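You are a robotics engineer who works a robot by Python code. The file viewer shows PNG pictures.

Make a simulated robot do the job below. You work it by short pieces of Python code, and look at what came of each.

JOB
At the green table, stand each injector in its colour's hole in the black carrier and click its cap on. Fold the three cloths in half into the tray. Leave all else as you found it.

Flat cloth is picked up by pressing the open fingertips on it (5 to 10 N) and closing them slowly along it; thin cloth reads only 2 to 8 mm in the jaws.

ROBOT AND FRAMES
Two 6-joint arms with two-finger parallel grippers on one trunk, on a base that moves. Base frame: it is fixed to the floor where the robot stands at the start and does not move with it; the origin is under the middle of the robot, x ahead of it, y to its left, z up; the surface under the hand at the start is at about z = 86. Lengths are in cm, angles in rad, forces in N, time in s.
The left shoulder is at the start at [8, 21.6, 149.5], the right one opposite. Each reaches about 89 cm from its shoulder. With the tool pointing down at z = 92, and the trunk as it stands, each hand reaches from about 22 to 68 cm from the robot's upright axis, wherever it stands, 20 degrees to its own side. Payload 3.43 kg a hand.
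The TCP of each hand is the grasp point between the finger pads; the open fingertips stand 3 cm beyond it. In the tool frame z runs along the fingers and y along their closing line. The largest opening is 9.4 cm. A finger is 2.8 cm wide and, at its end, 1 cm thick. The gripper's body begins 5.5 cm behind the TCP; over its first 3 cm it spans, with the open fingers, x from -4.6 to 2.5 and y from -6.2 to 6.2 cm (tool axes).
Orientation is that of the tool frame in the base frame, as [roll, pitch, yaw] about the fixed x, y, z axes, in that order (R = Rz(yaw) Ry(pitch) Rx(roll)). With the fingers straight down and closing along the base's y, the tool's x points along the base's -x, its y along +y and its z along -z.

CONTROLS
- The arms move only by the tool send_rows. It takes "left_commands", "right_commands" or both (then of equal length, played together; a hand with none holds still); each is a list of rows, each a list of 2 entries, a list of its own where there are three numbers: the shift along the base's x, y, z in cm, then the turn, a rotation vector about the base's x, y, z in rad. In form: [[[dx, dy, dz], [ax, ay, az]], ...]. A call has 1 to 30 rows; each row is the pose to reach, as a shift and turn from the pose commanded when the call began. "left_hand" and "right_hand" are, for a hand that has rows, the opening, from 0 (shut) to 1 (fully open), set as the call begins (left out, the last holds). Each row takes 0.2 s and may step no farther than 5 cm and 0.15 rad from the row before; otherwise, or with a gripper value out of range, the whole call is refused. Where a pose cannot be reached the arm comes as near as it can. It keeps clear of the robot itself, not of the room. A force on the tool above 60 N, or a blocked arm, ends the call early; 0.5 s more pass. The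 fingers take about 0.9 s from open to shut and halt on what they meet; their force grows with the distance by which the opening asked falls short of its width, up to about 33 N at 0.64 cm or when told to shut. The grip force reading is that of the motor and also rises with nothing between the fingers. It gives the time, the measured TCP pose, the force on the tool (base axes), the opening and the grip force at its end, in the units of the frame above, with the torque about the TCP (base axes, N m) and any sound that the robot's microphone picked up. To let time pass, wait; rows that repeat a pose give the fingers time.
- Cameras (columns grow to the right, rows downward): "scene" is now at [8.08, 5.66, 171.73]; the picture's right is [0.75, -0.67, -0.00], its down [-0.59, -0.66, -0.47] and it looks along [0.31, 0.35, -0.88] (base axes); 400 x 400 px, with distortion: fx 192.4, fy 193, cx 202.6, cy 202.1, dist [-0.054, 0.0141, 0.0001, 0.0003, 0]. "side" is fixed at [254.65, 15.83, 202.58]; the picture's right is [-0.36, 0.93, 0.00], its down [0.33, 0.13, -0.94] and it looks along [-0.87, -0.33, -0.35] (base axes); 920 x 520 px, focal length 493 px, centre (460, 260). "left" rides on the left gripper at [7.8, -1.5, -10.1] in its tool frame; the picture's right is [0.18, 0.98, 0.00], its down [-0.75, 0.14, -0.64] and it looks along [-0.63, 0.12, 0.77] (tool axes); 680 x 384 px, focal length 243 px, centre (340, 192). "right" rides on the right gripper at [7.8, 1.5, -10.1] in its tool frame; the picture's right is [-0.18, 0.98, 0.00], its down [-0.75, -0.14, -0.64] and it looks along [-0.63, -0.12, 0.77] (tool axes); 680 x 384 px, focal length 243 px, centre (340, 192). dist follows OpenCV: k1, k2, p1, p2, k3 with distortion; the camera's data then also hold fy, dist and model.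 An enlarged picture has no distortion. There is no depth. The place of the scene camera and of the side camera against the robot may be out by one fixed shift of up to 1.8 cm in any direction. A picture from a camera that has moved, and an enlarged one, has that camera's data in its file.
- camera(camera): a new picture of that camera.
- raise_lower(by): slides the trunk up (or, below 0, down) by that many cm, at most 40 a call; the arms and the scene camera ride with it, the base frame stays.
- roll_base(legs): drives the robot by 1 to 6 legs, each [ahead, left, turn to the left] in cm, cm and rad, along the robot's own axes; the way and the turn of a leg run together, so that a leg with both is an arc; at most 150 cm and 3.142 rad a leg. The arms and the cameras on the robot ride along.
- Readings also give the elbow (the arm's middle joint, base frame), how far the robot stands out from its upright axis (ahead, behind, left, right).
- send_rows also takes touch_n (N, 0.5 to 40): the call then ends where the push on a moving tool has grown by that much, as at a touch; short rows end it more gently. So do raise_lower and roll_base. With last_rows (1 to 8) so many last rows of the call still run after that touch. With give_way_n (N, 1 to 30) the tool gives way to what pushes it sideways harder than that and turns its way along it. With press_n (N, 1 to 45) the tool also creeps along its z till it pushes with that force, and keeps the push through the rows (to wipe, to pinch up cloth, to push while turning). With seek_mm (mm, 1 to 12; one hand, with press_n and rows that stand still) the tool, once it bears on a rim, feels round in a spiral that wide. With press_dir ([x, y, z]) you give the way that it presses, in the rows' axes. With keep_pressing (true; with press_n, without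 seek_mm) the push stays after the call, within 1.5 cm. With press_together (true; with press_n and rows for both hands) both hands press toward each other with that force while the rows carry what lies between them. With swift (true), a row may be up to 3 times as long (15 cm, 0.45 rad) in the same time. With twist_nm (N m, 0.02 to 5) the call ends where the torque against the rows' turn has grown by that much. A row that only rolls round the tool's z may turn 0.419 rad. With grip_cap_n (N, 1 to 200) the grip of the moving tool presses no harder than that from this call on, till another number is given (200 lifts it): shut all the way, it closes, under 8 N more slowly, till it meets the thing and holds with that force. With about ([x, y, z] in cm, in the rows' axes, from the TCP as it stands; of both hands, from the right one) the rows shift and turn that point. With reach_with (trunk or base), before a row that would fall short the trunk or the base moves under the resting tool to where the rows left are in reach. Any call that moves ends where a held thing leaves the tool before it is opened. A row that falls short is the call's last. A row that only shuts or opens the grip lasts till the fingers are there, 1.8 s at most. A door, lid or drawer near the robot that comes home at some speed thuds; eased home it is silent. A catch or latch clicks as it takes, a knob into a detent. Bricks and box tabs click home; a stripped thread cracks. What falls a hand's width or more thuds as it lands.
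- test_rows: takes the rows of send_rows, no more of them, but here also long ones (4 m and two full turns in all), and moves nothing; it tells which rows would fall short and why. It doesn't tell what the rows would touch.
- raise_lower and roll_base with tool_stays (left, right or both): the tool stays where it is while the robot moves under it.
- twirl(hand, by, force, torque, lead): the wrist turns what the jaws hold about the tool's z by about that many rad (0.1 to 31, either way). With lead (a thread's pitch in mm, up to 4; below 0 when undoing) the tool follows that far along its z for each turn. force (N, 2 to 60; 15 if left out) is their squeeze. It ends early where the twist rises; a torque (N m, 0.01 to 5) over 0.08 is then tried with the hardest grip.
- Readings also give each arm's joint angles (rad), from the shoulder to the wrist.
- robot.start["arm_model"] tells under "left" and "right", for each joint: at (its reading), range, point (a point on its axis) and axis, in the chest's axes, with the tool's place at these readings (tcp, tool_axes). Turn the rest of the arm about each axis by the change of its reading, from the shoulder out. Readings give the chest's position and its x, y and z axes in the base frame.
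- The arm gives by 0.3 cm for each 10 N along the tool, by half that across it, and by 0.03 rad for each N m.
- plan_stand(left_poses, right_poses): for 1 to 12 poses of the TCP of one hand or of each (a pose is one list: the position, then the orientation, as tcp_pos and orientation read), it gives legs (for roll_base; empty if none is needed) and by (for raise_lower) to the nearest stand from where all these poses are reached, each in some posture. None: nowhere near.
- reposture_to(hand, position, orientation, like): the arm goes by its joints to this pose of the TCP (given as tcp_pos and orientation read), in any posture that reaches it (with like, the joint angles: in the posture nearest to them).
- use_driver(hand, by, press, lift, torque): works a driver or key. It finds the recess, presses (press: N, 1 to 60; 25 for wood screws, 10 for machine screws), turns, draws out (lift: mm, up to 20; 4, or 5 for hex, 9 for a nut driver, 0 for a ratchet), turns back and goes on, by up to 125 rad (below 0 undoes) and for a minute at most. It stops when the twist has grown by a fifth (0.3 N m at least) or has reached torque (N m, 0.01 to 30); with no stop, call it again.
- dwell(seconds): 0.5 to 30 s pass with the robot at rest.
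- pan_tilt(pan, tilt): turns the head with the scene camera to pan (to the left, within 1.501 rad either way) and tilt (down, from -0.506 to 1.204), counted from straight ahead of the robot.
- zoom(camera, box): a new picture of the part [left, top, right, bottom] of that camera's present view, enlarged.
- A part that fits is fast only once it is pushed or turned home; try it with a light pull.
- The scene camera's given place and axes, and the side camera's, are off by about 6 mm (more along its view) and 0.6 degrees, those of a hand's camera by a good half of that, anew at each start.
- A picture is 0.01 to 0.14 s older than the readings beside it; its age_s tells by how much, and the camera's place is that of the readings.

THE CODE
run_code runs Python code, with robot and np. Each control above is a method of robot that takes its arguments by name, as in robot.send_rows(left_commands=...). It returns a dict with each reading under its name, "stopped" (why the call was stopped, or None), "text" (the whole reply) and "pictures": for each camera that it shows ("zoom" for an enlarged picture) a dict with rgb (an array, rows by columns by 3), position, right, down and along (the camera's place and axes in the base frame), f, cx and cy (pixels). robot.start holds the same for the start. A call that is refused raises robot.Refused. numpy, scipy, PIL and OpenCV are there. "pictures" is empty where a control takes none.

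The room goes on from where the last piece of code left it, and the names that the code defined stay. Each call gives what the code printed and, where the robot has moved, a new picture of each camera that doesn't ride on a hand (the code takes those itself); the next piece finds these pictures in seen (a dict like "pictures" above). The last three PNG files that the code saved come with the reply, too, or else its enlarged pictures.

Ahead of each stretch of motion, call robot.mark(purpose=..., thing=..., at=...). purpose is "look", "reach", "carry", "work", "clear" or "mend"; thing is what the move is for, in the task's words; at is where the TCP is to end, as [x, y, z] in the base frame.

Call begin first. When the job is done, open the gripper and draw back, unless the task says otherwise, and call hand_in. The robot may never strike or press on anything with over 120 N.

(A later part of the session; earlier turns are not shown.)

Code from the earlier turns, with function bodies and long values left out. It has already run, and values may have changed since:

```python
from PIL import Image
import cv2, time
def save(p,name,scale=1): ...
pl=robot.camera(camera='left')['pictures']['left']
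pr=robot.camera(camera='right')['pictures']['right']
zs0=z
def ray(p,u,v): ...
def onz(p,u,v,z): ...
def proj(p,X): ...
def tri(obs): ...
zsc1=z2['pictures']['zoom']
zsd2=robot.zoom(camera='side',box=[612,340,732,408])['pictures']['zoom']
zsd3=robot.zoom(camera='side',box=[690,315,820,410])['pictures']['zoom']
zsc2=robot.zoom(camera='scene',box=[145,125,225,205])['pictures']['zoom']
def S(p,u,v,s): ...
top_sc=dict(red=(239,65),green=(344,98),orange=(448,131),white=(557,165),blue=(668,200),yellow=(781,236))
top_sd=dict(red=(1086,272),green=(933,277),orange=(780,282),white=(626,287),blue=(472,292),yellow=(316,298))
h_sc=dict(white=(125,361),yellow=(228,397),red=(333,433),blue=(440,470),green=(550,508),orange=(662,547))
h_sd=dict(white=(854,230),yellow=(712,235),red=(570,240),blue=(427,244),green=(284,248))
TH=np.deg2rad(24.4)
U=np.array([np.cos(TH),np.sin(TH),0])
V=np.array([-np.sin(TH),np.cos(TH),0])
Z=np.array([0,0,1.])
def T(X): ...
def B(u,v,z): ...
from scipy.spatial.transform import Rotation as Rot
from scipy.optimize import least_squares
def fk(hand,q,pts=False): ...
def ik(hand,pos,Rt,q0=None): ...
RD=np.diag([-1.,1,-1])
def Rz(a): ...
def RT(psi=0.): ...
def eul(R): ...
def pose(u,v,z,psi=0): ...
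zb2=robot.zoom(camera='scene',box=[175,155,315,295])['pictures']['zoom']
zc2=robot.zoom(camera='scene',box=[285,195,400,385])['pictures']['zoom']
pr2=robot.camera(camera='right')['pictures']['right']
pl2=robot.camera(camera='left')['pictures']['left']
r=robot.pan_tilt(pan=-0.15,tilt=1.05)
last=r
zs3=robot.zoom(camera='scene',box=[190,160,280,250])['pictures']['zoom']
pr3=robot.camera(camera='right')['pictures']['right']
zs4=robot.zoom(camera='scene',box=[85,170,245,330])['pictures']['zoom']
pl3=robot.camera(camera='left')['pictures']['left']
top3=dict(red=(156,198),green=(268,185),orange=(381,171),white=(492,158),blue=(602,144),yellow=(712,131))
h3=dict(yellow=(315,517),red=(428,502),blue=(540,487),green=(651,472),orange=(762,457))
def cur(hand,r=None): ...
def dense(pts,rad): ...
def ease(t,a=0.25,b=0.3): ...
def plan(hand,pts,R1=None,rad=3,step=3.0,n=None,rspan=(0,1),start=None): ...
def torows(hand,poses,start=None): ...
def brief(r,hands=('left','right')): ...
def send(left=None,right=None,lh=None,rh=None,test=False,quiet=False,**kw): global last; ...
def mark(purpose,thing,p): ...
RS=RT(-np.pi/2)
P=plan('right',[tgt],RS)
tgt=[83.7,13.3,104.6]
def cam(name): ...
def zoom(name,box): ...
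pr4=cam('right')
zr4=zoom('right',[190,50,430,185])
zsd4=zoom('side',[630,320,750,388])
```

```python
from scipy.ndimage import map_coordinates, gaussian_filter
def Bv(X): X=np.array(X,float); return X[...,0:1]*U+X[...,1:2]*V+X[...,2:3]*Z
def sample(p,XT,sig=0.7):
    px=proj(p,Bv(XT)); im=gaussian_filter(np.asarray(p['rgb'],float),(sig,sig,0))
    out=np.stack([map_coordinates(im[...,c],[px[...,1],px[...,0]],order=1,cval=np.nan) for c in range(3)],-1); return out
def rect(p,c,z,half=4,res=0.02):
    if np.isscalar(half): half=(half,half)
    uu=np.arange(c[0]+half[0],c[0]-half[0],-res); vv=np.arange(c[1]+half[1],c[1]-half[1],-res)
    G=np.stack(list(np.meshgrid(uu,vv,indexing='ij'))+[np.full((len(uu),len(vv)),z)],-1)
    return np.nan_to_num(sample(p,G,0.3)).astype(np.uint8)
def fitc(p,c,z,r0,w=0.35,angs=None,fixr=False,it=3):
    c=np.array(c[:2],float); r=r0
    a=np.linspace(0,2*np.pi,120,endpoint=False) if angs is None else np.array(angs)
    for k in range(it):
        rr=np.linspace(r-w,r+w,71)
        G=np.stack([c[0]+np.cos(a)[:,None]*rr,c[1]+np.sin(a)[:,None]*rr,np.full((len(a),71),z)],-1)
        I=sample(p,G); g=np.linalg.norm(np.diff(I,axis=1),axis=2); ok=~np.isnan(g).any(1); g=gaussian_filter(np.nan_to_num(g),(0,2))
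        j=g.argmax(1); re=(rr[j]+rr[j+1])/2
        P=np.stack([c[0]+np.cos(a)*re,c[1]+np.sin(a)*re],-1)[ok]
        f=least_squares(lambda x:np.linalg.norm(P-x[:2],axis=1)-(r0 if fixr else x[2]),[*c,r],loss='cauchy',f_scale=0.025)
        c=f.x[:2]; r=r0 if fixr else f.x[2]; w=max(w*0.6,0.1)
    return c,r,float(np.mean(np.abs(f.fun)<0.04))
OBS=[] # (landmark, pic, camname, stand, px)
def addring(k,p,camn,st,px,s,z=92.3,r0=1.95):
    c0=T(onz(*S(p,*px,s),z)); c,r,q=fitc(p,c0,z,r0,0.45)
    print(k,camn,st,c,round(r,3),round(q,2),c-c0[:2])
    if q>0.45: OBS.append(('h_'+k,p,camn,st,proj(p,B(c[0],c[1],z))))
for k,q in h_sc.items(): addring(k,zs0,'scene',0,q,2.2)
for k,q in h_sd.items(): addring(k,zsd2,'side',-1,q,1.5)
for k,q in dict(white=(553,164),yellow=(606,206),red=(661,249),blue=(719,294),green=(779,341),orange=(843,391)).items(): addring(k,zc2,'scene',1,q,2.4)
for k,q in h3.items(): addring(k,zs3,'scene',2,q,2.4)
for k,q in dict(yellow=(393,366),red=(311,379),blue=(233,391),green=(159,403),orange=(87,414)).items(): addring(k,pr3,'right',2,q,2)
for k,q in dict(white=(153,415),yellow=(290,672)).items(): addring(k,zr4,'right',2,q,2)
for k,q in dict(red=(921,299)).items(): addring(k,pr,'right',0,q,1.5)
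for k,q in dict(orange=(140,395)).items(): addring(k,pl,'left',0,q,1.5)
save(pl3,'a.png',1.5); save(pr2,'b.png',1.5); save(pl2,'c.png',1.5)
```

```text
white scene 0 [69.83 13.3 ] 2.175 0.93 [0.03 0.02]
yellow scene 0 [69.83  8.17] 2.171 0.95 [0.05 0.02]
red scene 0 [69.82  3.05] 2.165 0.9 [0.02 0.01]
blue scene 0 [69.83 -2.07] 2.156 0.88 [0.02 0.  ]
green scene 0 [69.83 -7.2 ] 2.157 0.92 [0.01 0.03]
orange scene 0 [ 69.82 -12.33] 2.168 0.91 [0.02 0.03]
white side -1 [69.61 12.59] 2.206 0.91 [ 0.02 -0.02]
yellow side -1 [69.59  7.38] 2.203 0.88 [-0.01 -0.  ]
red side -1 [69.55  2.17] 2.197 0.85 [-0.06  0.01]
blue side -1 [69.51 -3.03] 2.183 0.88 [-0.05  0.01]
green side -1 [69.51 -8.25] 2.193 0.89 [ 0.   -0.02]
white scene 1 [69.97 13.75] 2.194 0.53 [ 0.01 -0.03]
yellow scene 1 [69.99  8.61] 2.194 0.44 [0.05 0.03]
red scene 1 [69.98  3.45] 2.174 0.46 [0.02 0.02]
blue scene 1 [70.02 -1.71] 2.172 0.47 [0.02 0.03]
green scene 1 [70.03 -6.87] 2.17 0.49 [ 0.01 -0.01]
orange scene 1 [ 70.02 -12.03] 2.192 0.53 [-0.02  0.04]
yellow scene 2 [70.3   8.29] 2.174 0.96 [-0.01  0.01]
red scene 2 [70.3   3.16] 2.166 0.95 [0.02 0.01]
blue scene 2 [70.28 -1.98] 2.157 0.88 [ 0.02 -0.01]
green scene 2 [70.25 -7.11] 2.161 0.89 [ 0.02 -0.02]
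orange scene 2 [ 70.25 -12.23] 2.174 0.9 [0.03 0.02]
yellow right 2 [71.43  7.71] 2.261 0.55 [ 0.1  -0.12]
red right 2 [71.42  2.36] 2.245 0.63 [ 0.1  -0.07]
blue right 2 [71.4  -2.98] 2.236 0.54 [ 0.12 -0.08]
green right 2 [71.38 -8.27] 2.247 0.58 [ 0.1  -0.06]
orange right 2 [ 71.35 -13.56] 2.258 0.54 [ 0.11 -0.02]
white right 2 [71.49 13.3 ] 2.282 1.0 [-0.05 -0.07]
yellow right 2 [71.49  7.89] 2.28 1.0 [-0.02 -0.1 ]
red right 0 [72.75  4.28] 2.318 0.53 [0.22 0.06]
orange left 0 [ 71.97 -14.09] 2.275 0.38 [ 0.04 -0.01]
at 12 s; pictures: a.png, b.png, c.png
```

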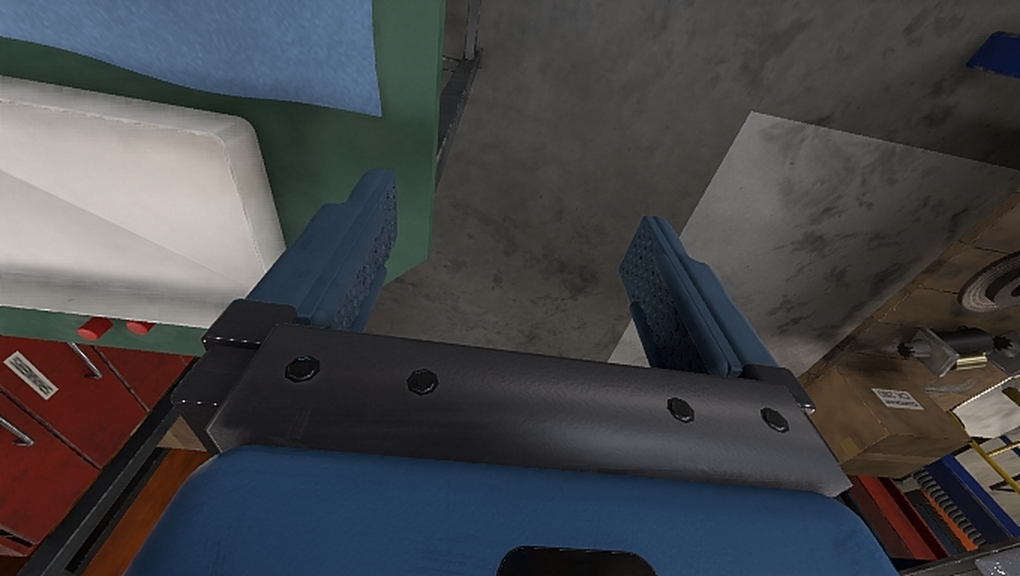

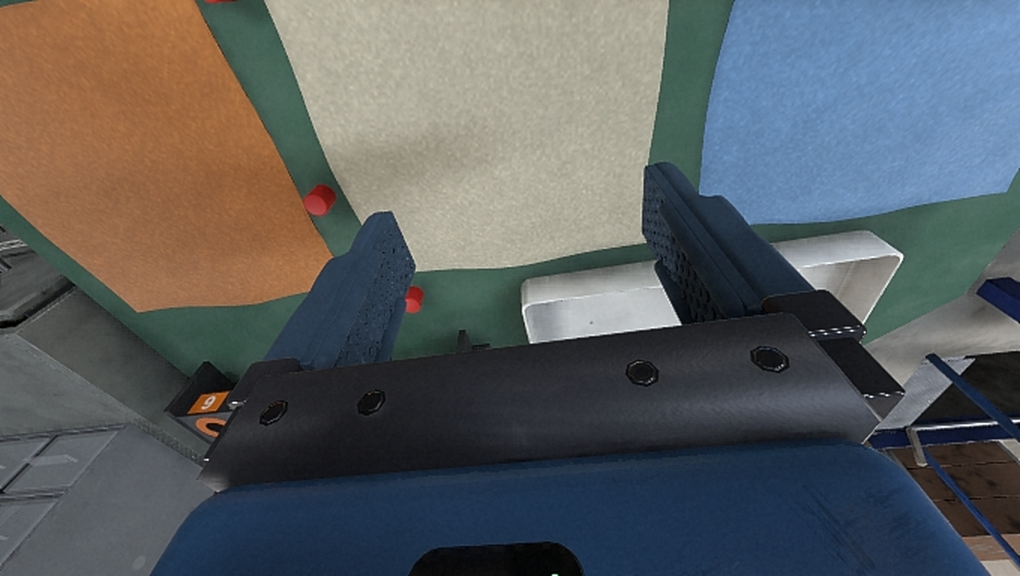

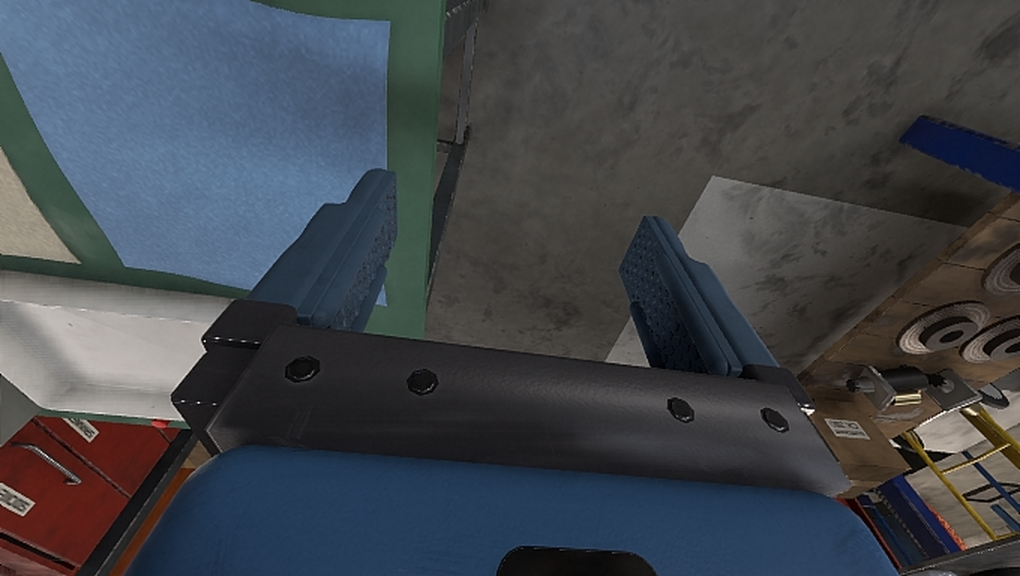

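```python
def add(p,camn,st,s,**pts):
    for k,(u,v) in pts.items(): OBS.append((k,p,camn,st,np.array([(u+.5)/s-.5,(v+.5)/s-.5])))
add(pr,'right',0,1.5,o_fl=(923,102),be_fr=(999,58),o_fr=(602,260))
add(pr2,'right',1,1.5,o_fr=(138,312),bl_fl=(1007,189),capB=(317,203),speck=(591,323))
add(pr3,'right',2,2,o_fl=(310,104),be_fr=(377,76),capC=(421,135),boltb=(582,284),boltg=(633,427),speck=(779,200),capD=(834,432),t_yellow=(184,622),t_blue=(249,617))
add(pr4,'right',2,2,be_fr=(302,262),o_fl=(349,315),o_nl=(36,359),o_nr=(272,544),capC=(309,239),capB=(187,323),boltb=(433,100),boltg=(700,39),t_green=(749,387))
add(zr4,'right',2,2,t_red=(1005,478))
add(pl,'left',0,1.5,o_fl=(265,219),be_fr=(303,205),o_fr=(43,268),be_fl=(597,139),bl_fr=(652,120),capB=(187,101),boltb=(431,299),speck=(548,254))
add(pl2,'left',1,1.5,bl_nl=(390,21),bl_fr=(123,266),be_fl=(79,262),bl_fl=(386,306))
add(pl3,'left',2,1.5,bl_fl=(381,116))
add(zsc1,'scene',0,1,o_nl=(150,286),o_nr=(277,344),be_nr=(127,279),capA=(142,270))
add(zs0,'scene',0,2.2,o_fl=(133,679),be_fr=(50,656),capC=(41,580),capB=(24,812),boltb=(14,405),boltg=(108,219),**{'t_'+k:v for k,v in top_sc.items()})
add(zsc2,'scene',0,2.2,capD=(657,250),capE=(548,245),speck=(567,531))
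add(zb2,'scene',1,2.4,bl_nl=(113,348),bl_fl=(354,173),bl_fr=(585,382),bl_nr=(338,592),be_nl=(385,633),be_fl=(632,416),capF=(726,102),capE=(812,184),capD=(887,215))
add(zc2,'scene',1,2.4,o_fl=(494,321),o_fr=(759,559),o_nr=(590,811))
add(zs3,'scene',2,2.4,o_fr=(908,760),**{'t_'+k:v for k,v in top3.items()})
add(zs4,'scene',2,2.4,bl_fl=(106,507),bl_fr=(430,466),bl_nr=(430,830),be_fl=(482,453),be_nl=(490,812),be_nr=(848,758),o_nl=(903,742),capA=(871,715),capF=(319,172),capE=(428,174))
add(zsd4,'side',-1,1.5,o_nl=(68,118),be_nr=(163,110),be_nl=(738,99),capA=(140,98),capB=(259,270),speck=(1049,556),t_red=(881,502),t_green=(728,507),t_orange=(575,512),t_white=(422,516),t_blue=(267,521),t_yellow=(112,526))
add(zsd3,'side',-1,1.5,bl_nr=(252,106),bl_nl=(661,99),bl_fl=(932,323),capD=(695,627),capE=(782,596),capF=(1001,610))
CAMS=['scene','side','left','right']
CAL={c:np.zeros(6) for c in CAMS}; STD={0:np.zeros(3),1:np.zeros(3),2:np.zeros(3),-1:np.zeros(3)}
def corr(p,camn,st=2,cal=None,std=None):
    c=(CAL if cal is None else cal)[camn]; s=(STD if std is None else std)[st]
    R=np.array([p['right'],p['down'],p['along']]).T
    q=dict(p); o=np.array(p['position'])+R@c[:3]; R=R@Rot.from_rotvec(c[3:]).as_matrix()
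    if st in (0,1,-1): o=Rz(s[2])@o+np.r_[s[:2],0]; R=Rz(s[2])@R
    q.update(position=o,right=R[:,0],down=R[:,1],along=R[:,2],cx=p['cx']-.5,cy=p['cy']-.5); return q
LM={}
def ba(verbose=True):
    names=sorted({o[0] for o in OBS if sum(1 for q in OBS if q[0]==o[0])>=2})
    ob=[o for o in OBS if o[0] in names]
    X0=[T(tri([(corr(o[1],o[2],o[3]),*o[4]) for o in ob if o[0]==n])[0]) for n in names]
    x0=np.r_[np.concatenate([CAL[c] for c in CAMS]),STD[0],STD[1],np.ravel(X0)]
    pics={}
    for i,o in enumerate(ob): pics.setdefault(id(o[1]),[]).append(i)
    ix=np.array([names.index(o[0]) for o in ob]); px=np.array([o[4] for o in ob])
    def unpack(x):
        return {c:x[6*i:6*i+6] for i,c in enumerate(CAMS)},{0:x[24:27],1:x[27:30],2:np.zeros(3),-1:np.zeros(3)},x[30:].reshape(-1,3)
    def f(x,raw=False):
        cal,std,X=unpack(x); res=np.zeros((len(ob),2)); e=np.zeros((len(ob),2))
        for ii in pics.values():
            o=ob[ii[0]]; q=corr(o[1],o[2],o[3],cal,std); XB=Bv(X[ix[ii]])
            d=proj(q,XB)-px[ii]; dist=(XB-q['position'])@q['along']
            sig=np.sqrt(0.45**2+(0.04*q['f']/dist)**2); res[ii]=d/sig[:,None]; e[ii]=d*(dist/q['f'])[:,None]
        if raw: return e
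        pri=[cal['scene']/[.9,.9,1.1,.01,.01,.01],cal['side']/[1.2,1.2,1.5,.01,.01,.01],cal['left']/[.25,.25,.3,.005,.005,.005],cal['right']/[.25,.25,.3,.005,.005,.005],std[0]/[.5,.5,.008],std[1]/[.5,.5,.008]]
        for pre,sg in (('h_',.02),('t_',.02),('cap',.03),(('o_','be_','bl_'),.06)):
            zz=X[[i for i,n in enumerate(names) if n.startswith(pre)],2]; pri.append((zz-zz.mean())/sg)
        return np.r_[res.ravel(),np.concatenate(pri)]
    r=least_squares(f,x0,loss='soft_l1',f_scale=2,x_scale='jac',max_nfev=40)
    cal,std,X=unpack(r.x); CAL.update(cal); STD.update(std); LM.update({n:X[i] for i,n in enumerate(names)})
    e=f(r.x,True)
    if verbose:
        for c in CAMS: print(c,CAL[c][:3],np.rad2deg(CAL[c][3:]))
        print(STD[0]*[1,1,57.3],STD[1]*[1,1,57.3],'rms cm',np.sqrt((e**2).mean()))
        for n in names: print(n,LM[n])
        for o,d in zip(ob,e):
            if np.linalg.norm(d)>0.15: print('  big',o[0],o[2],o[3],d)
ba()
```

```text
scene [-0.29 -0.89 -2.19] [0.35 0.16 0.01]
side [-0.61 -0.18 -3.5 ] [-0.04  0.1  -0.08]
left [0.37 0.03 0.29] [ 0.1  -0.11 -0.14]
right [-0.09  0.2   0.36] [-0.12 -0.43 -0.13]
[ 0.   -0.57 -0.04] [-0.14 -0.16 -0.08] rms cm 0.05746420464323847
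be_fl [58.95 36.63 85.97]
be_fr [58.52 11.4  85.92]
be_nl [33.47 37.5  85.9 ]
be_nr [32.93 12.32 85.89]
bl_fl [59.12 65.92 85.95]
bl_fr [58.52 40.75 86.01]
bl_nl [33.7  66.71 85.96]
bl_nr [33.02 41.61 85.91]
boltb [71.45 18.23 86.3 ]
boltg [85.25 18.16 86.15]
capA [35.14 10.2  87.64]
capB [49.27  9.31 87.61]
capC [61.29 13.1  87.61]
capD [87.12 34.09 87.63]
capE [85.   39.78 87.64]
capF [86.66 49.6  87.63]
h_blue [71.48 -2.7  92.81]
h_green [71.47 -7.97 92.81]
h_orange [ 71.44 -13.25  92.81]
h_red [71.5   2.57 92.81]
h_white [71.5  13.13 92.8 ]
h_yellow [71.49  7.85 92.8 ]
o_fl [58.96  7.27 85.91]
o_fr [ 58.44 -17.94  85.9 ]
o_nl [33.34  8.01 85.86]
o_nr [ 32.86 -17.18  85.89]
speck [68.59 31.12 86.11]
t_blue [85.14 -7.95 99.77]
t_green [85.2   7.81 99.77]
t_orange [85.17  2.57 99.77]
t_red [85.22 13.06 99.78]
t_white [85.14 -2.67 99.78]
t_yellow [ 85.11 -13.21  99.77]
  big speck right 1 [ 0.15 -0.17]
  big capB right 2 [-0.12  0.15]
  big o_fr left 0 [-0.28 -0.04]
  big capB left 0 [-0.12  0.1 ]
  big boltb left 0 [0.04 0.2 ]
  big bl_fl left 1 [ 0.12 -0.09]
  big o_nl scene 0 [-0.28 -0.06]
  big bl_nl scene 1 [0.14 0.07]
  big bl_fl scene 1 [0.11 0.12]
  big capE scene 1 [0.04 0.21]
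  big o_nl scene 2 [ 0.12 -0.09]
at 12 s; pictures: none, as the robot has not moved
```

```python
def toolpt(hand,x,r=None):
    p,R=cur(hand,r); return B(*p)+R@np.array(x,float)
def intool(hand,X,r=None):
    p,R=cur(hand,r); return R.T@(np.array(X)-B(*p))
def pix(p,camn,X,s=1,st=2): return (proj(corr(p,camn,st),X)+.5)*s-.5
w=last['right_grip_width']
for x in ([0,-w/2,3],[1,-w/2,3],[-1,-w/2,3],[0,w/2+1,3]): print(x,pix(zsd4,'side',toolpt('right',x),1.5))
for x in ([1,-w/2,3],[1.2,-w/2,3],[1,w/2,3],[1.2,w/2,3]): print(x,pix(zr4,'right',toolpt('right',x),2))
r3=dict(last); r3.update(right_tcp_pos=[48.42,50.78,104.95],right_orientation=[-3.142,0,-2.719])
for x in ([1,-4.705,3],[1.2,-4.705,3],[1,4.705,3],[1.2,4.705,3]): print(x,pix(pr3,'right',toolpt('right',x,r3),2))
def draw(p,camn,items,name,s=1.5,st=2):
    im=np.ascontiguousarray(cv2.resize(np.asarray(p['rgb']).astype(np.uint8),None,fx=s,fy=s,interpolation=cv2.INTER_CUBIC))
    for X in items:
        q=pix(p,camn,np.atleast_2d(X),s,st)
        for a in q: cv2.circle(im,(int(round(a[0]*16)),int(round(a[1]*16))),16,(0,255,0),-1,cv2.LINE_AA,4)
    Image.fromarray(im).save(name)
def circ(c,r,n=36):
    a=np.linspace(0,2*np.pi,n,endpoint=False); return Bv(np.array(c)+np.stack([r*np.cos(a),r*np.sin(a),0*a],-1))
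q=corr(zr4,'right'); t=LM['t_red']
print('stub',fitc(q,t,t[2],0.42,0.15)); 
for z in (98.3,98.5,98.7): print('body',z,fitc(q,t,z,1.1,0.2))
print('hole',fitc(q,LM['h_white'],92.8,1.15,0.15),'ring',fitc(q,LM['h_white'],92.8,2.2,0.15))
draw(zr4,'right',[circ(t,.42),circ([t[0],t[1],98.5],1.1),circ([t[0],t[1],92.8],1.6),circ([t[0],t[1],94.3],1.6)],'a.png',2)
draw(zsd4,'side',[circ(t,.42),circ([t[0],t[1],98.5],1.1),circ([t[0],t[1],92.8],1.6),circ([t[0],t[1],94.3],1.6)]+[toolpt('right',[x,y,3]) for x in (-1.2,0,1.2) for y in (-w/2,w/2+1)],'b.png',1.5)
```

```text
[0, -2.195, 3] [838.73 394.86]
[1, -2.195, 3] [867.29 393.93]
[-1, -2.195, 3] [810.16 395.78]
[0, 3.195, 3] [923.92 481.67]
[1, -2.195, 3] [648.77 514.35]
[1.2, -2.195, 3] [643.35 497.12]
[1, 2.195, 3] [1072.95  442.2 ]
[1.2, 2.195, 3] [1071.24  423.59]
[1, -4.705, 3] [528.21 297.82]
[1.2, -4.705, 3] [525.66 292.04]
[1, 4.705, 3] [847.9  243.83]
[1.2, 4.705, 3] [848.15 237.04]
stub (array([85.23, 13.05]), np.float64(0.4593373070030945), 0.925)
body 98.3 (array([85.22, 13.06]), np.float64(1.1288059725898647), 0.7166666666666667)
body 98.5 (array([85.21, 13.15]), np.float64(1.1150917289634237), 0.7166666666666667)
body 98.7 (array([85.21, 13.24]), np.float64(1.1007666113850016), 0.7166666666666667)
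hole (array([71.48, 13.13]), np.float64(1.2584156929613477), 1.0) ring (array([71.48, 13.13]), np.float64(2.2334505208927133), 1.0)
at 12 s; pictures: a.png, b.png
```

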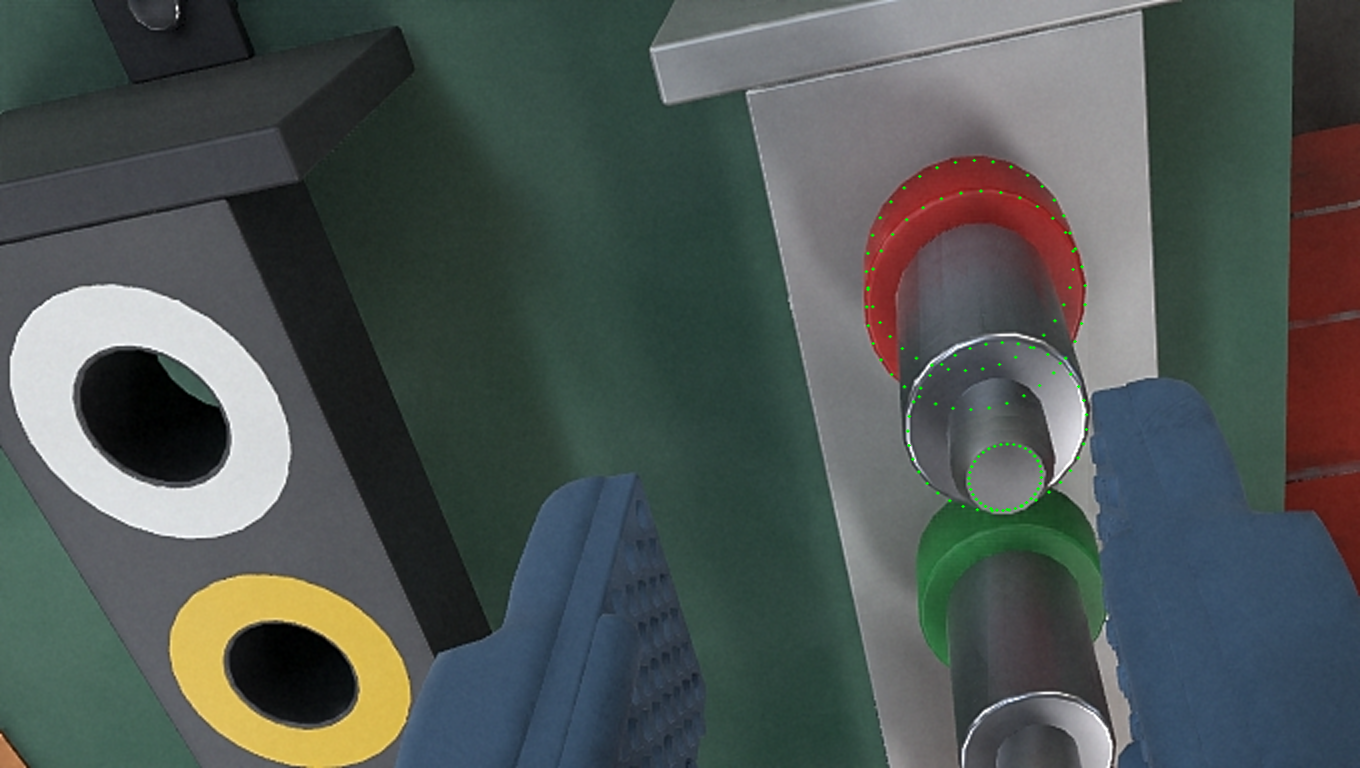

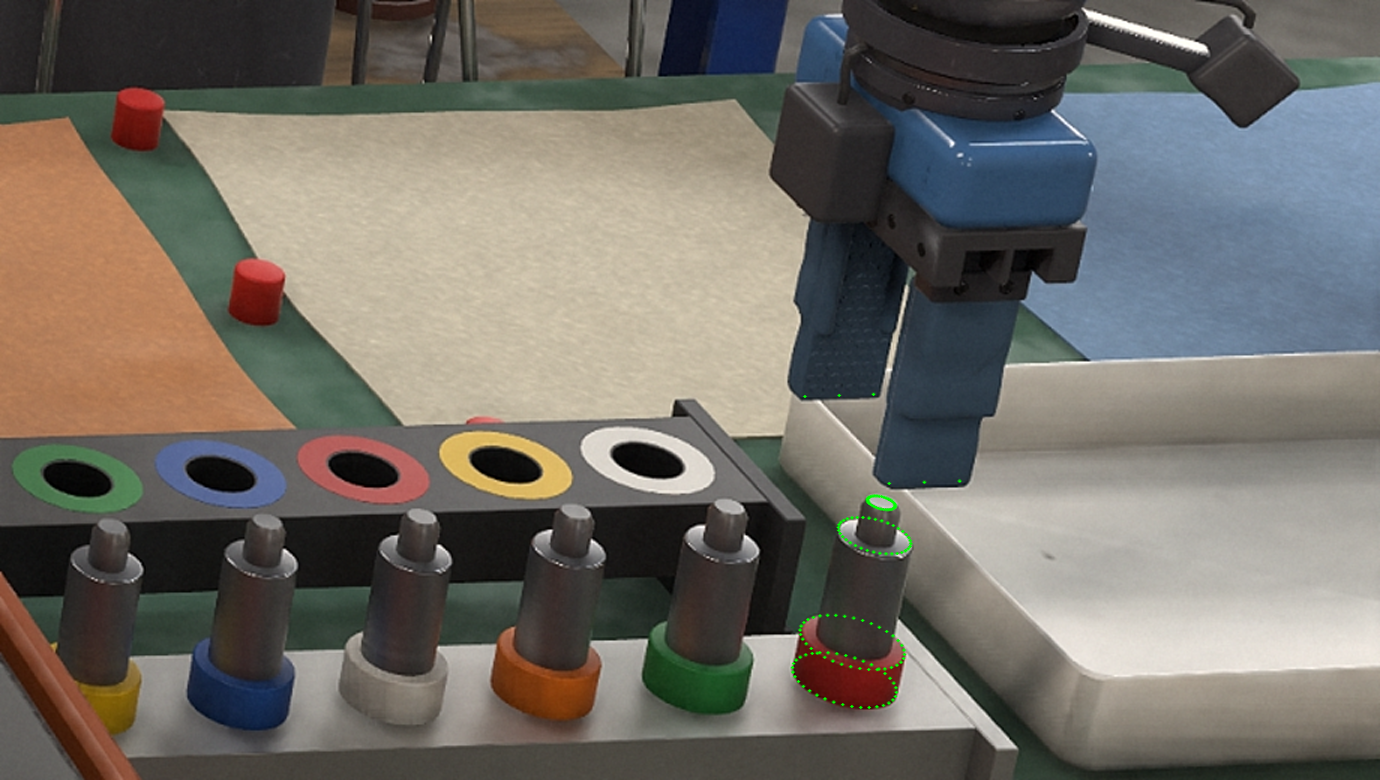

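```python
zf1=zoom('right',[280,105,410,178]); 
zf2=zoom('left',[220,100,460,236])
def gam(p,name,s=2,g=0.7):
    im=(np.clip(np.asarray(p['rgb'])/255.,0,1)**g*255).astype(np.uint8)
    Image.fromarray(im).resize((int(im.shape[1]*s),int(im.shape[0]*s)),Image.LANCZOS).save(name)
gam(zf1,'a.png'); gam(zf2,'b.png')
im=(np.clip(pr3['rgb'][90:226,220:460]/255.,0,1)**.7*255).astype(np.uint8); Image.fromarray(im).resize((1440,816),Image.LANCZOS).save('c.png')
```

```text
at 12 s; pictures: a.png, b.png, c.png
```

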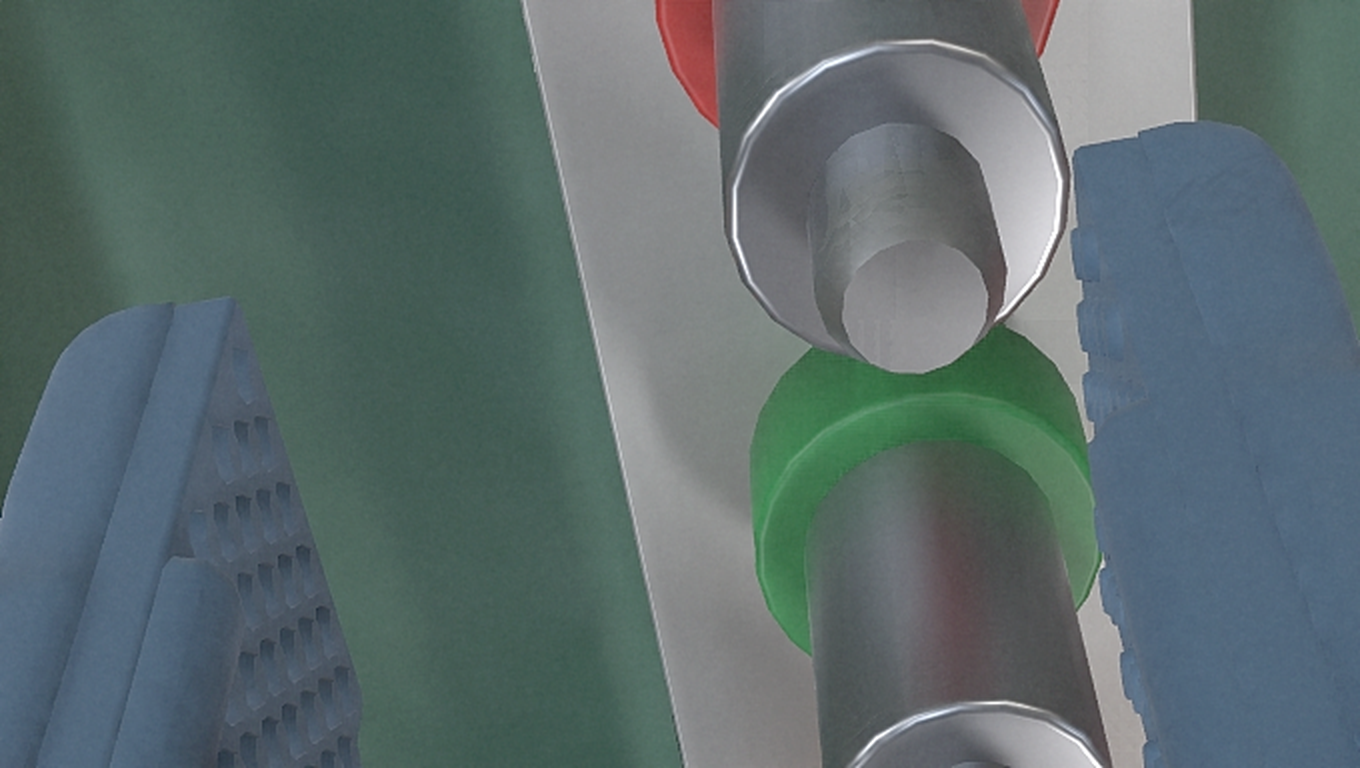

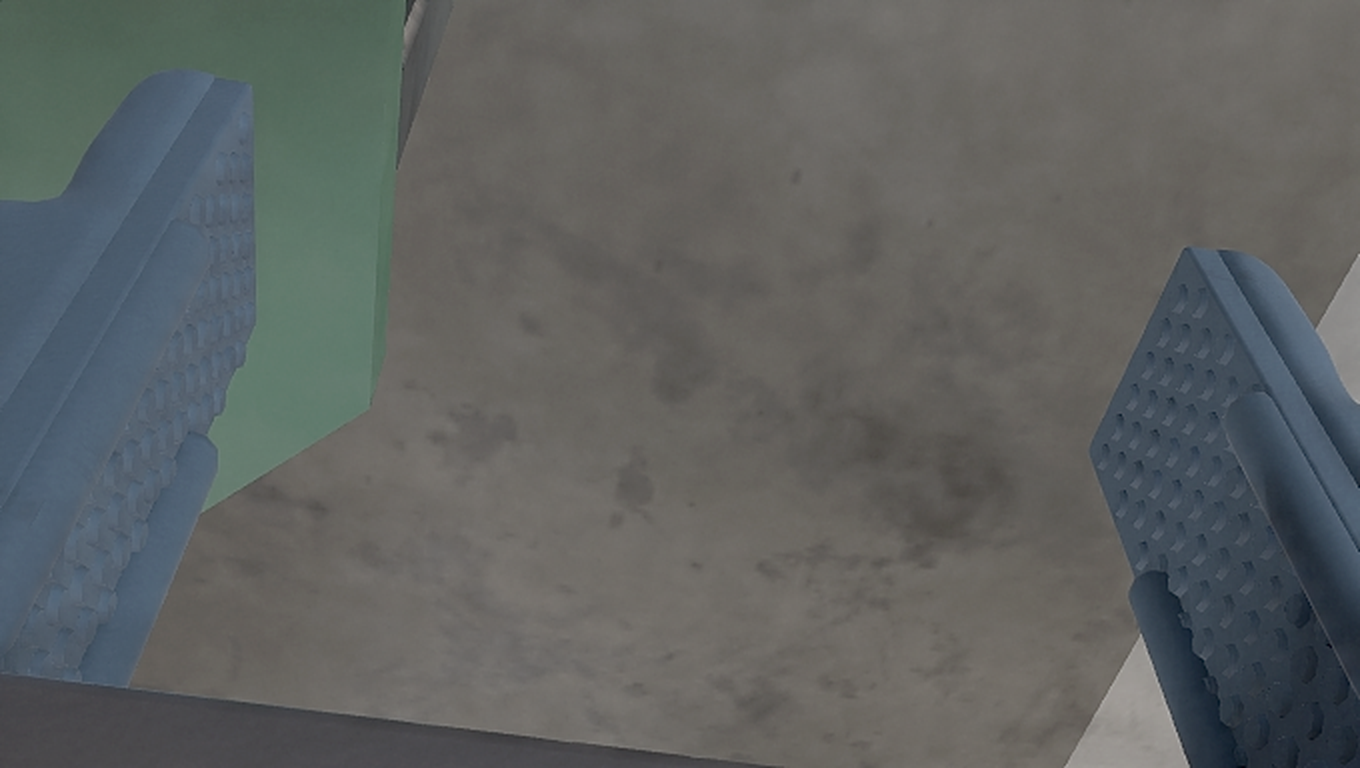

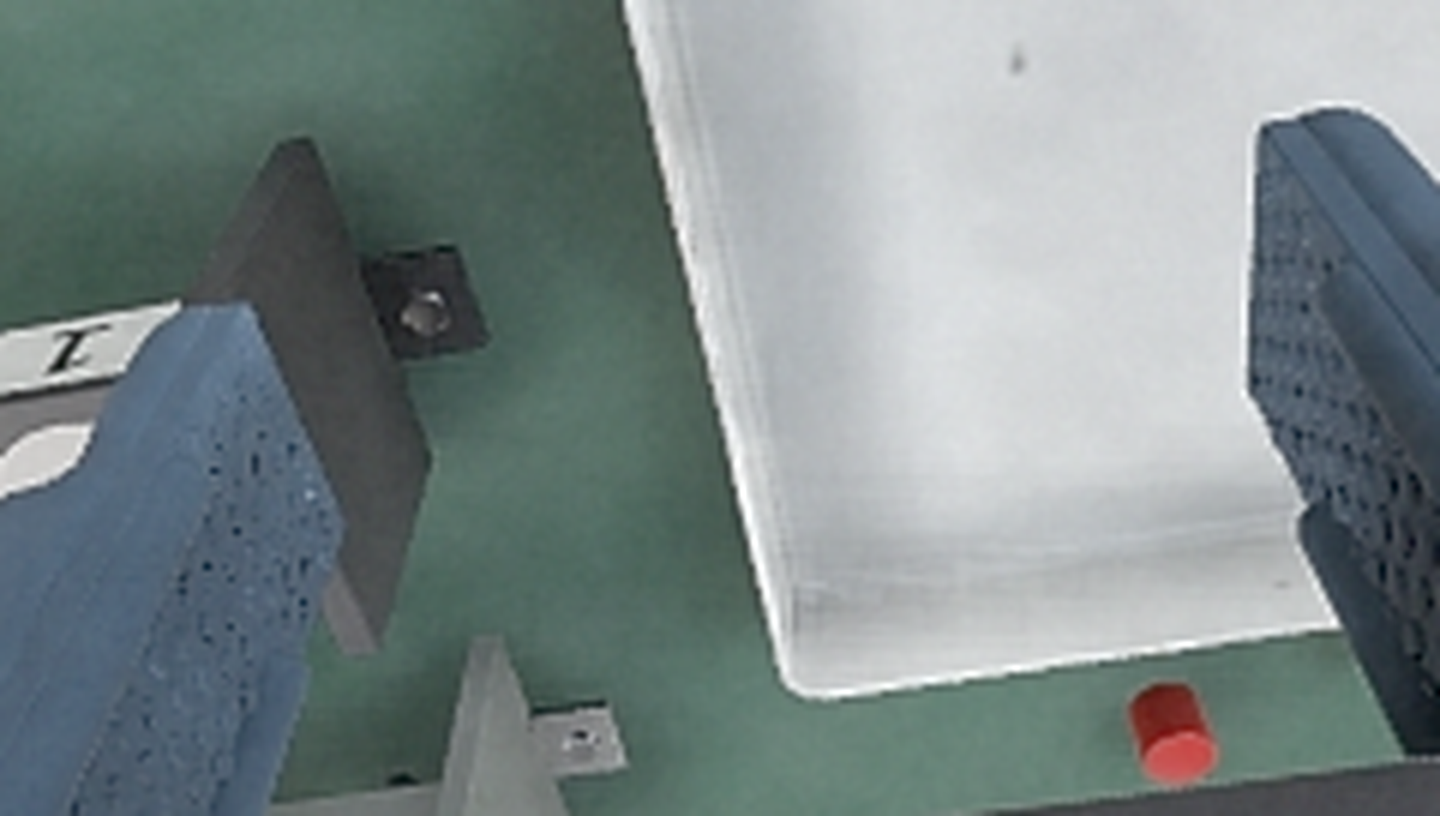

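```python
def ix_(u,v,s,off=(0,0)): return np.array([(u+.5)/s-.5+off[0],(v+.5)/s-.5+off[1]])
FO=[] # pic, cam, hand, reading, sx, sy, w, px
r4=dict(last)
for sx,sy,q in ((1,-1,(235,297)),(-1,-1,(362,705)),(1,1,(1074,149))): FO.append((zf1,'right','right',r4,sx,sy,4.39,ix_(*q,2)))
for sx,sy,q in ((1,-1,(248,303)),(-1,-1,(345,525)),(1,1,(1259,124)),(-1,1,(1247,392))): FO.append((pr3,'right','right',r3,sx,sy,9.41,ix_(*q,6,(220,90))))
for sx,sy,q in ((1,-1,(251,84)),(-1,-1,(255,325)),(1,1,(1186,247)),(-1,1,(1089,452))): FO.append((zf2,'left','left',r4,sx,sy,9.41,ix_(*q,2)))
FO.append((zsd4,'side','right',r4,0,-1,4.39,ix_(838,398,1.5)))
FG=np.array([1.4,0,3.])
def ba(verbose=True):
    names=sorted({o[0] for o in OBS if sum(1 for q in OBS if q[0]==o[0])>=2})
    ob=[o for o in OBS if o[0] in names]
    X0=[T(tri([(corr(o[1],o[2],o[3]),*o[4]) for o in ob if o[0]==n])[0]) for n in names]
    x0=np.r_[np.concatenate([CAL[c] for c in CAMS]),STD[0],STD[1],FG,np.ravel(X0)]
    pics={}
    for i,o in enumerate(ob): pics.setdefault(id(o[1]),[]).append(i)
    ix=np.array([names.index(o[0]) for o in ob]); px=np.array([o[4] for o in ob])
    fp=[cur(o[2],o[3]) for o in FO]
    def unpack(x):
        return {c:x[6*i:6*i+6] for i,c in enumerate(CAMS)},{0:x[24:27],1:x[27:30],2:np.zeros(3),-1:np.zeros(3)},x[30:33],x[33:].reshape(-1,3)
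    def f(x,raw=False):
        cal,std,g,X=unpack(x); res=np.zeros((len(ob),2)); e=np.zeros((len(ob),2))
        for ii in pics.values():
            o=ob[ii[0]]; q=corr(o[1],o[2],o[3],cal,std); XB=Bv(X[ix[ii]])
            d=proj(q,XB)-px[ii]; dist=(XB-q['position'])@q['along']
            sig=np.sqrt(0.45**2+(0.05*q['f']/dist)**2); res[ii]=d/sig[:,None]; e[ii]=d*(dist/q['f'])[:,None]
        fe=[];fs=[]
        for o,(p,R) in zip(FO,fp):
            q=corr(o[0],o[1],2,cal,std); XB=B(*p)+R@np.array([o[4]*g[0],o[5]*(o[6]/2+g[1]),g[2]])
            fe.append((proj(q,XB)-o[7])*((XB-q['position'])@q['along'])/q['f']); fs.append(0.06 if o[1]=='side' else 0.02)
        if raw: return e,np.array(fe)
        pri=[(np.array(fe)/np.array(fs)[:,None]).ravel(),(g-[1.4,0,3])/[.15,.1,.05],cal['scene']/[.9,.9,1.1,.01,.01,.01],cal['side']/[1.2,1.2,1.5,.01,.01,.01],cal['left']/[.25,.25,.3,.005,.005,.005],cal['right']/[.25,.25,.3,.005,.005,.005],std[0]/[.5,.5,.008],std[1]/[.5,.5,.008]]
        for pre,sg in (('h_',.02),('t_',.02),('cap',.03),(('o_','be_','bl_'),.06)):
            zz=X[[i for i,n in enumerate(names) if n.startswith(pre)],2]; pri.append((zz-zz.mean())/sg)
        return np.r_[res.ravel(),np.concatenate(pri)]
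    r=least_squares(f,x0,loss='soft_l1',f_scale=2,x_scale='jac',max_nfev=30)
    cal,std,g,X=unpack(r.x); CAL.update(cal); STD.update(std); FG[:]=g; LM.update({n:X[i] for i,n in enumerate(names)})
    e,fe=f(r.x,True)
    if verbose:
        for c in CAMS: print(c,CAL[c][:3],np.rad2deg(CAL[c][3:]))
        print(STD[0]*[1,1,57.3],STD[1]*[1,1,57.3],'rms cm',np.sqrt((e**2).mean()),'finger',g,np.abs(fe).max(1))
        print('; '.join(f'{n} {LM[n]}' for n in names))
        for o,d in zip(ob,e):
            if np.linalg.norm(d)>0.2: print('  big',o[0],o[2],o[3],d)
ba()
```

```text
scene [-0.37 -0.92 -1.7 ] [0.34 0.32 0.13]
side [-0.29 -0.16 -1.84] [-0.05  0.2  -0.03]
left [-0.49  0.1   0.32] [-0.04  0.35  0.18]
right [-0.22  0.38  0.36] [ 0.03 -0.43 -0.06]
[ 0.01 -0.33 -0.07] [ 0.1  -0.22 -0.08] rms cm 0.08064661163142296 finger [1.39 0.16 3.01] [0.04 0.06 0.07 0.05 0.06 0.07 0.02 0.01 0.01 0.02 0.03 0.08]
be_fl [59.09 36.37 86.05]; be_fr [58.54 11.35 86.13]; be_nl [33.72 37.34 86.09]; be_nr [33.11 12.35 86.08]; bl_fl [59.28 65.46 86.16]; bl_fr [58.66 40.45 86.11]; bl_nl [34.07 66.26 86.16]; bl_nr [33.28 41.42 86.09]; boltb [71.38 18.15 86.55]; boltg [85.13 18.08 86.33]; capA [35.32 10.24 87.86]; capB [49.36  9.3  87.84]; capC [61.29 13.08 87.84]; capD [86.99 33.84 87.85]; capE [84.9  39.47 87.85]; capF [86.58 49.21 87.84]; h_blue [71.39 -2.67 92.97]; h_green [71.37 -7.9  92.97]; h_orange [ 71.33 -13.16  92.97]; h_red [71.43  2.55 92.97]; h_white [71.42 13.08 92.97]; h_yellow [71.41  7.82 92.97]; o_fl [58.97  7.25 86.11]; o_fr [ 58.4  -17.85  86.07]; o_nl [33.52  8.07 86.06]; o_nr [ 32.98 -16.96  86.06]; speck [68.6  30.88 86.35]; t_blue [84.95 -7.89 99.89]; t_green [85.03  7.74 99.88]; t_orange [84.99  2.54 99.89]; t_red [85.06 12.96 99.89]; t_white [84.95 -2.66 99.89]; t_yellow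 [ 84.91 -13.12  99.88]
  big speck right 1 [ 0.23 -0.2 ]
  big capB right 2 [-0.07  0.21]
  big o_fr left 0 [-0.61  0.06]
  big boltb left 0 [0.23 0.16]
  big bl_nl left 1 [ 0.28 -0.01]
  big bl_fl left 1 [ 0.25 -0.09]
  big o_nl scene 0 [-0.22 -0.02]
  big bl_nl scene 1 [0.25 0.09]
  big bl_fl scene 1 [0.17 0.14]
  big capE scene 1 [0.06 0.22]
at 12 s; pictures: none, as the robot has not moved
```

```python
q=corr(zsd2,'side',-1); o,d=ray(q,*ix_(1019,608,1.5)); t=(85.06-o@U)/(d@U); print('nozzle tip',T(o+t*d))
g=[85.1,13.0,97.85]
mark('reach','red injector',g)
send(right=plan('right',[[85.1,13.0,102.0],g],RS,rad=2,step=1.8))
def grip(hand,w,n=1,**kw):
    P=[cur(hand)]*n
    return send(**{hand:P,hand[0]+'h':w},**kw)
zr5=zoom('right',[190,50,430,185]); save(zr5,'a.png',2)
r=grip('right',0)
zr6=zoom('right',[220,110,460,245]); save(zr6,'b.png',2)
```

```text
nozzle tip [85.06 13.02 86.62]
t 13.5 stopped: None chest 149.49
  right [85.15 13.01 97.86] rot [-0.003, -0.0, -1.569] F [1.22 0.76 0.1 ] w 4.39 g 0.0
  > right joints allow a turn about the tool's z of: [1.222, -4.712]
t 14.6 stopped: None chest 149.49
  right [85.1  13.03 97.81] rot [-0.002, -0.001, -1.569] F [ 2.61 -0.3   2.  ] w 2.24 g 33.2
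  > right joints allow a turn about the tool's z of: [1.222, -4.712]
at 15 s; pictures: scene, side, a.png, b.png
```

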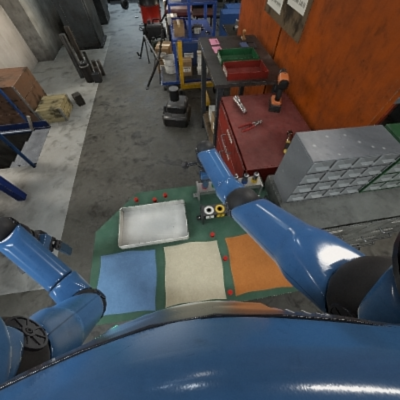

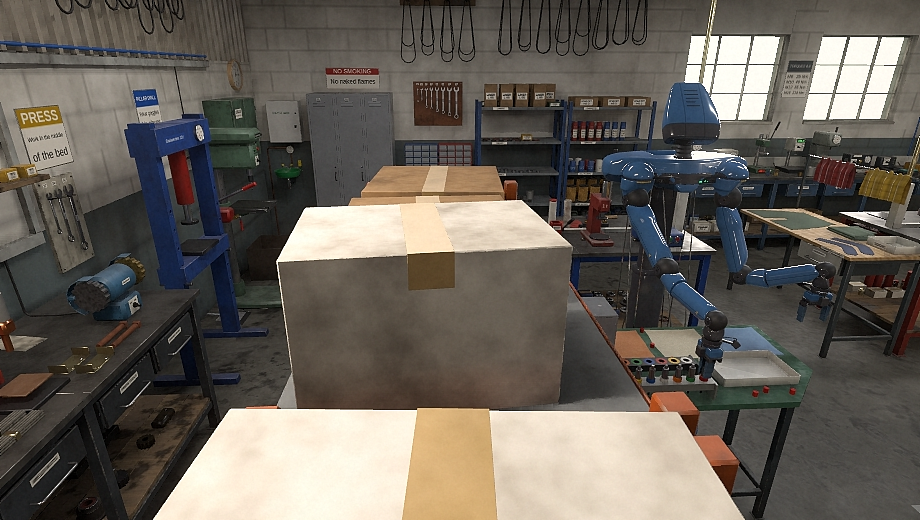

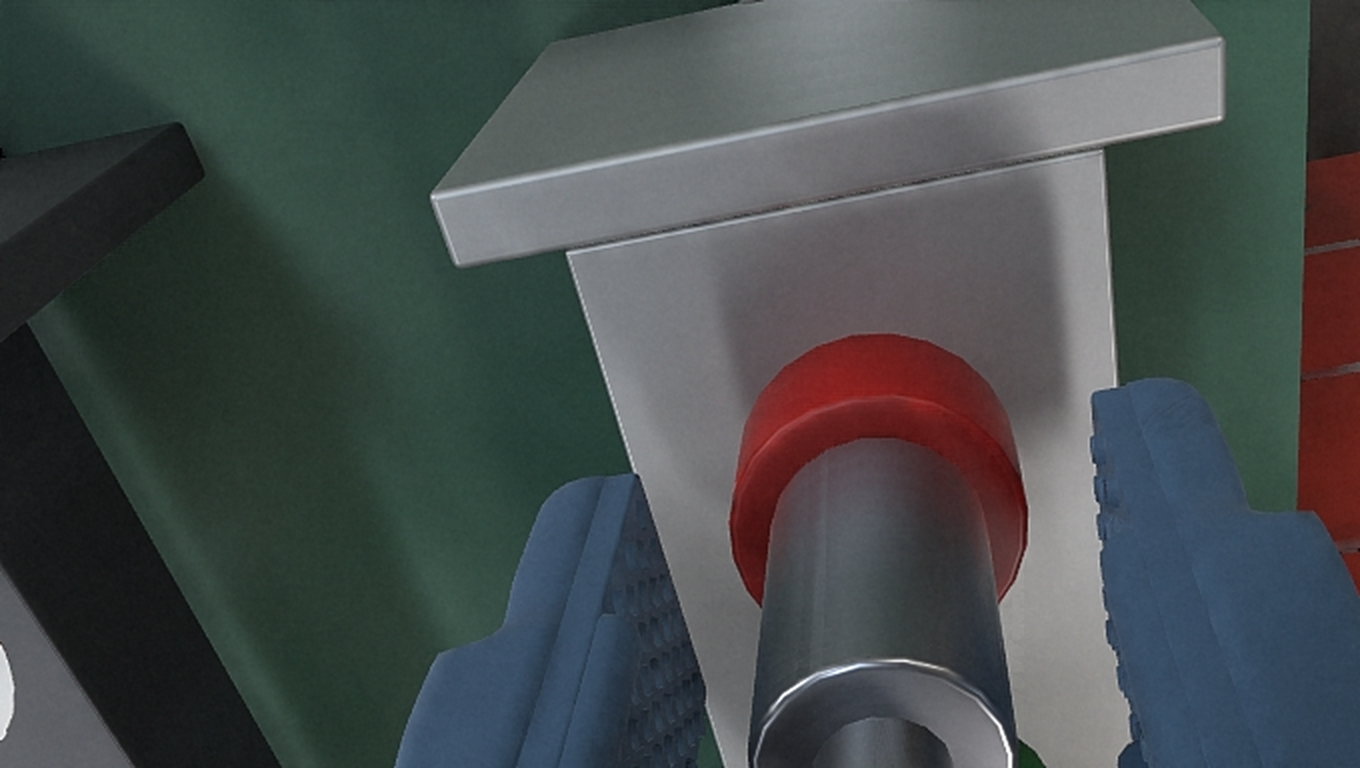

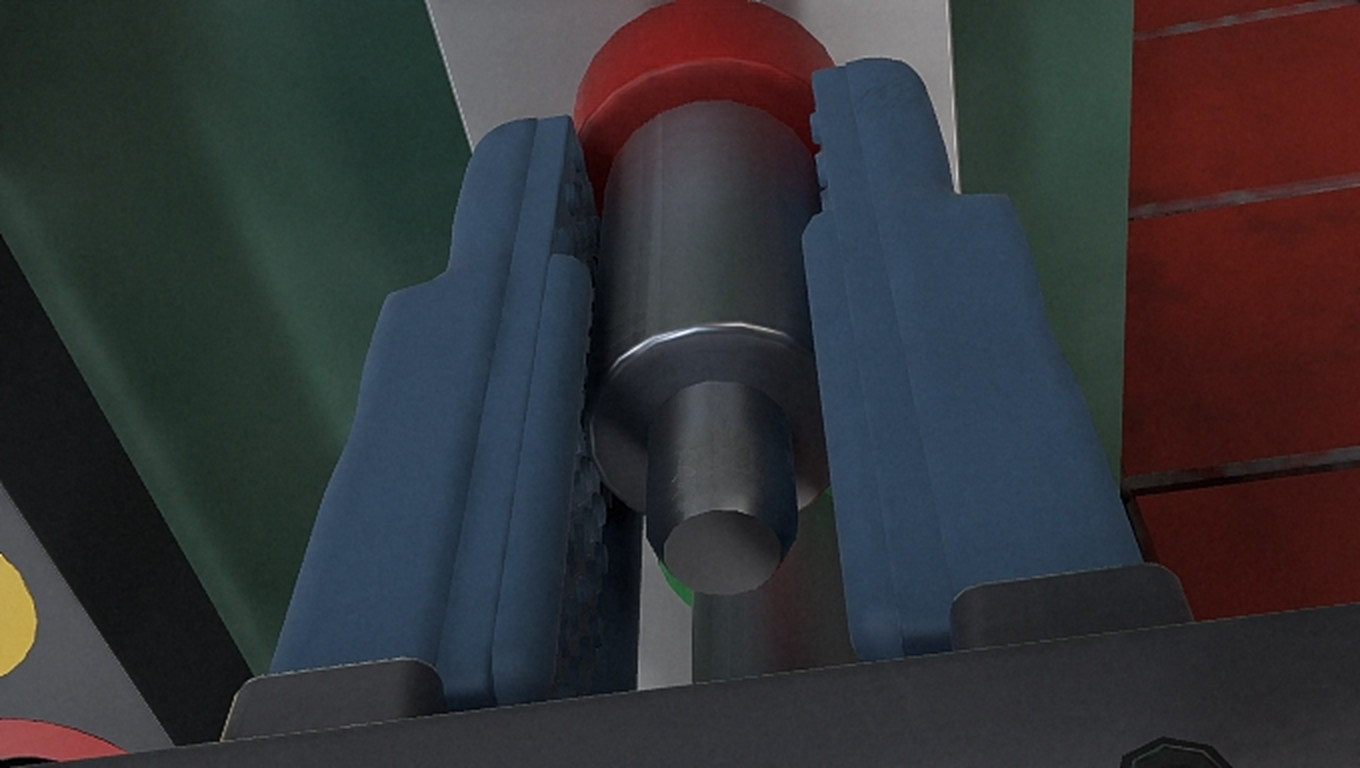

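```python
hov=[71.45,2.58,104.85]
P=plan('right',[[85.1,13.02,105.6],[81,11,105.4],hov],RS,rad=[1.0,4],step=2.6); print(len(P))
r=send(right=P,test=True)
if 'every row' in r['text']:
    mark('carry','red injector',hov)
    send(right=P)
    pr7=cam('right'); zr7=zoom('right',[220,40,460,175]); save(zr7,'a.png',2)
    zsd7=zoom('side',[620,325,730,388]); save(zsd7,'b.png',1.5); save(pr7,'c.png',1.5)
```

```text
13
every row is in reach
t 17.7 stopped: None chest 149.48
  right [ 71.47   2.55 104.82] rot [-0.003, -0.0, -1.569] F [-0.03  2.1  -2.8 ] w 2.24 g 33.0
  > right joints allow a turn about the tool's z of: [1.396, -4.538]
at 18 s; pictures: scene, side, a.png, b.png, c.png
```

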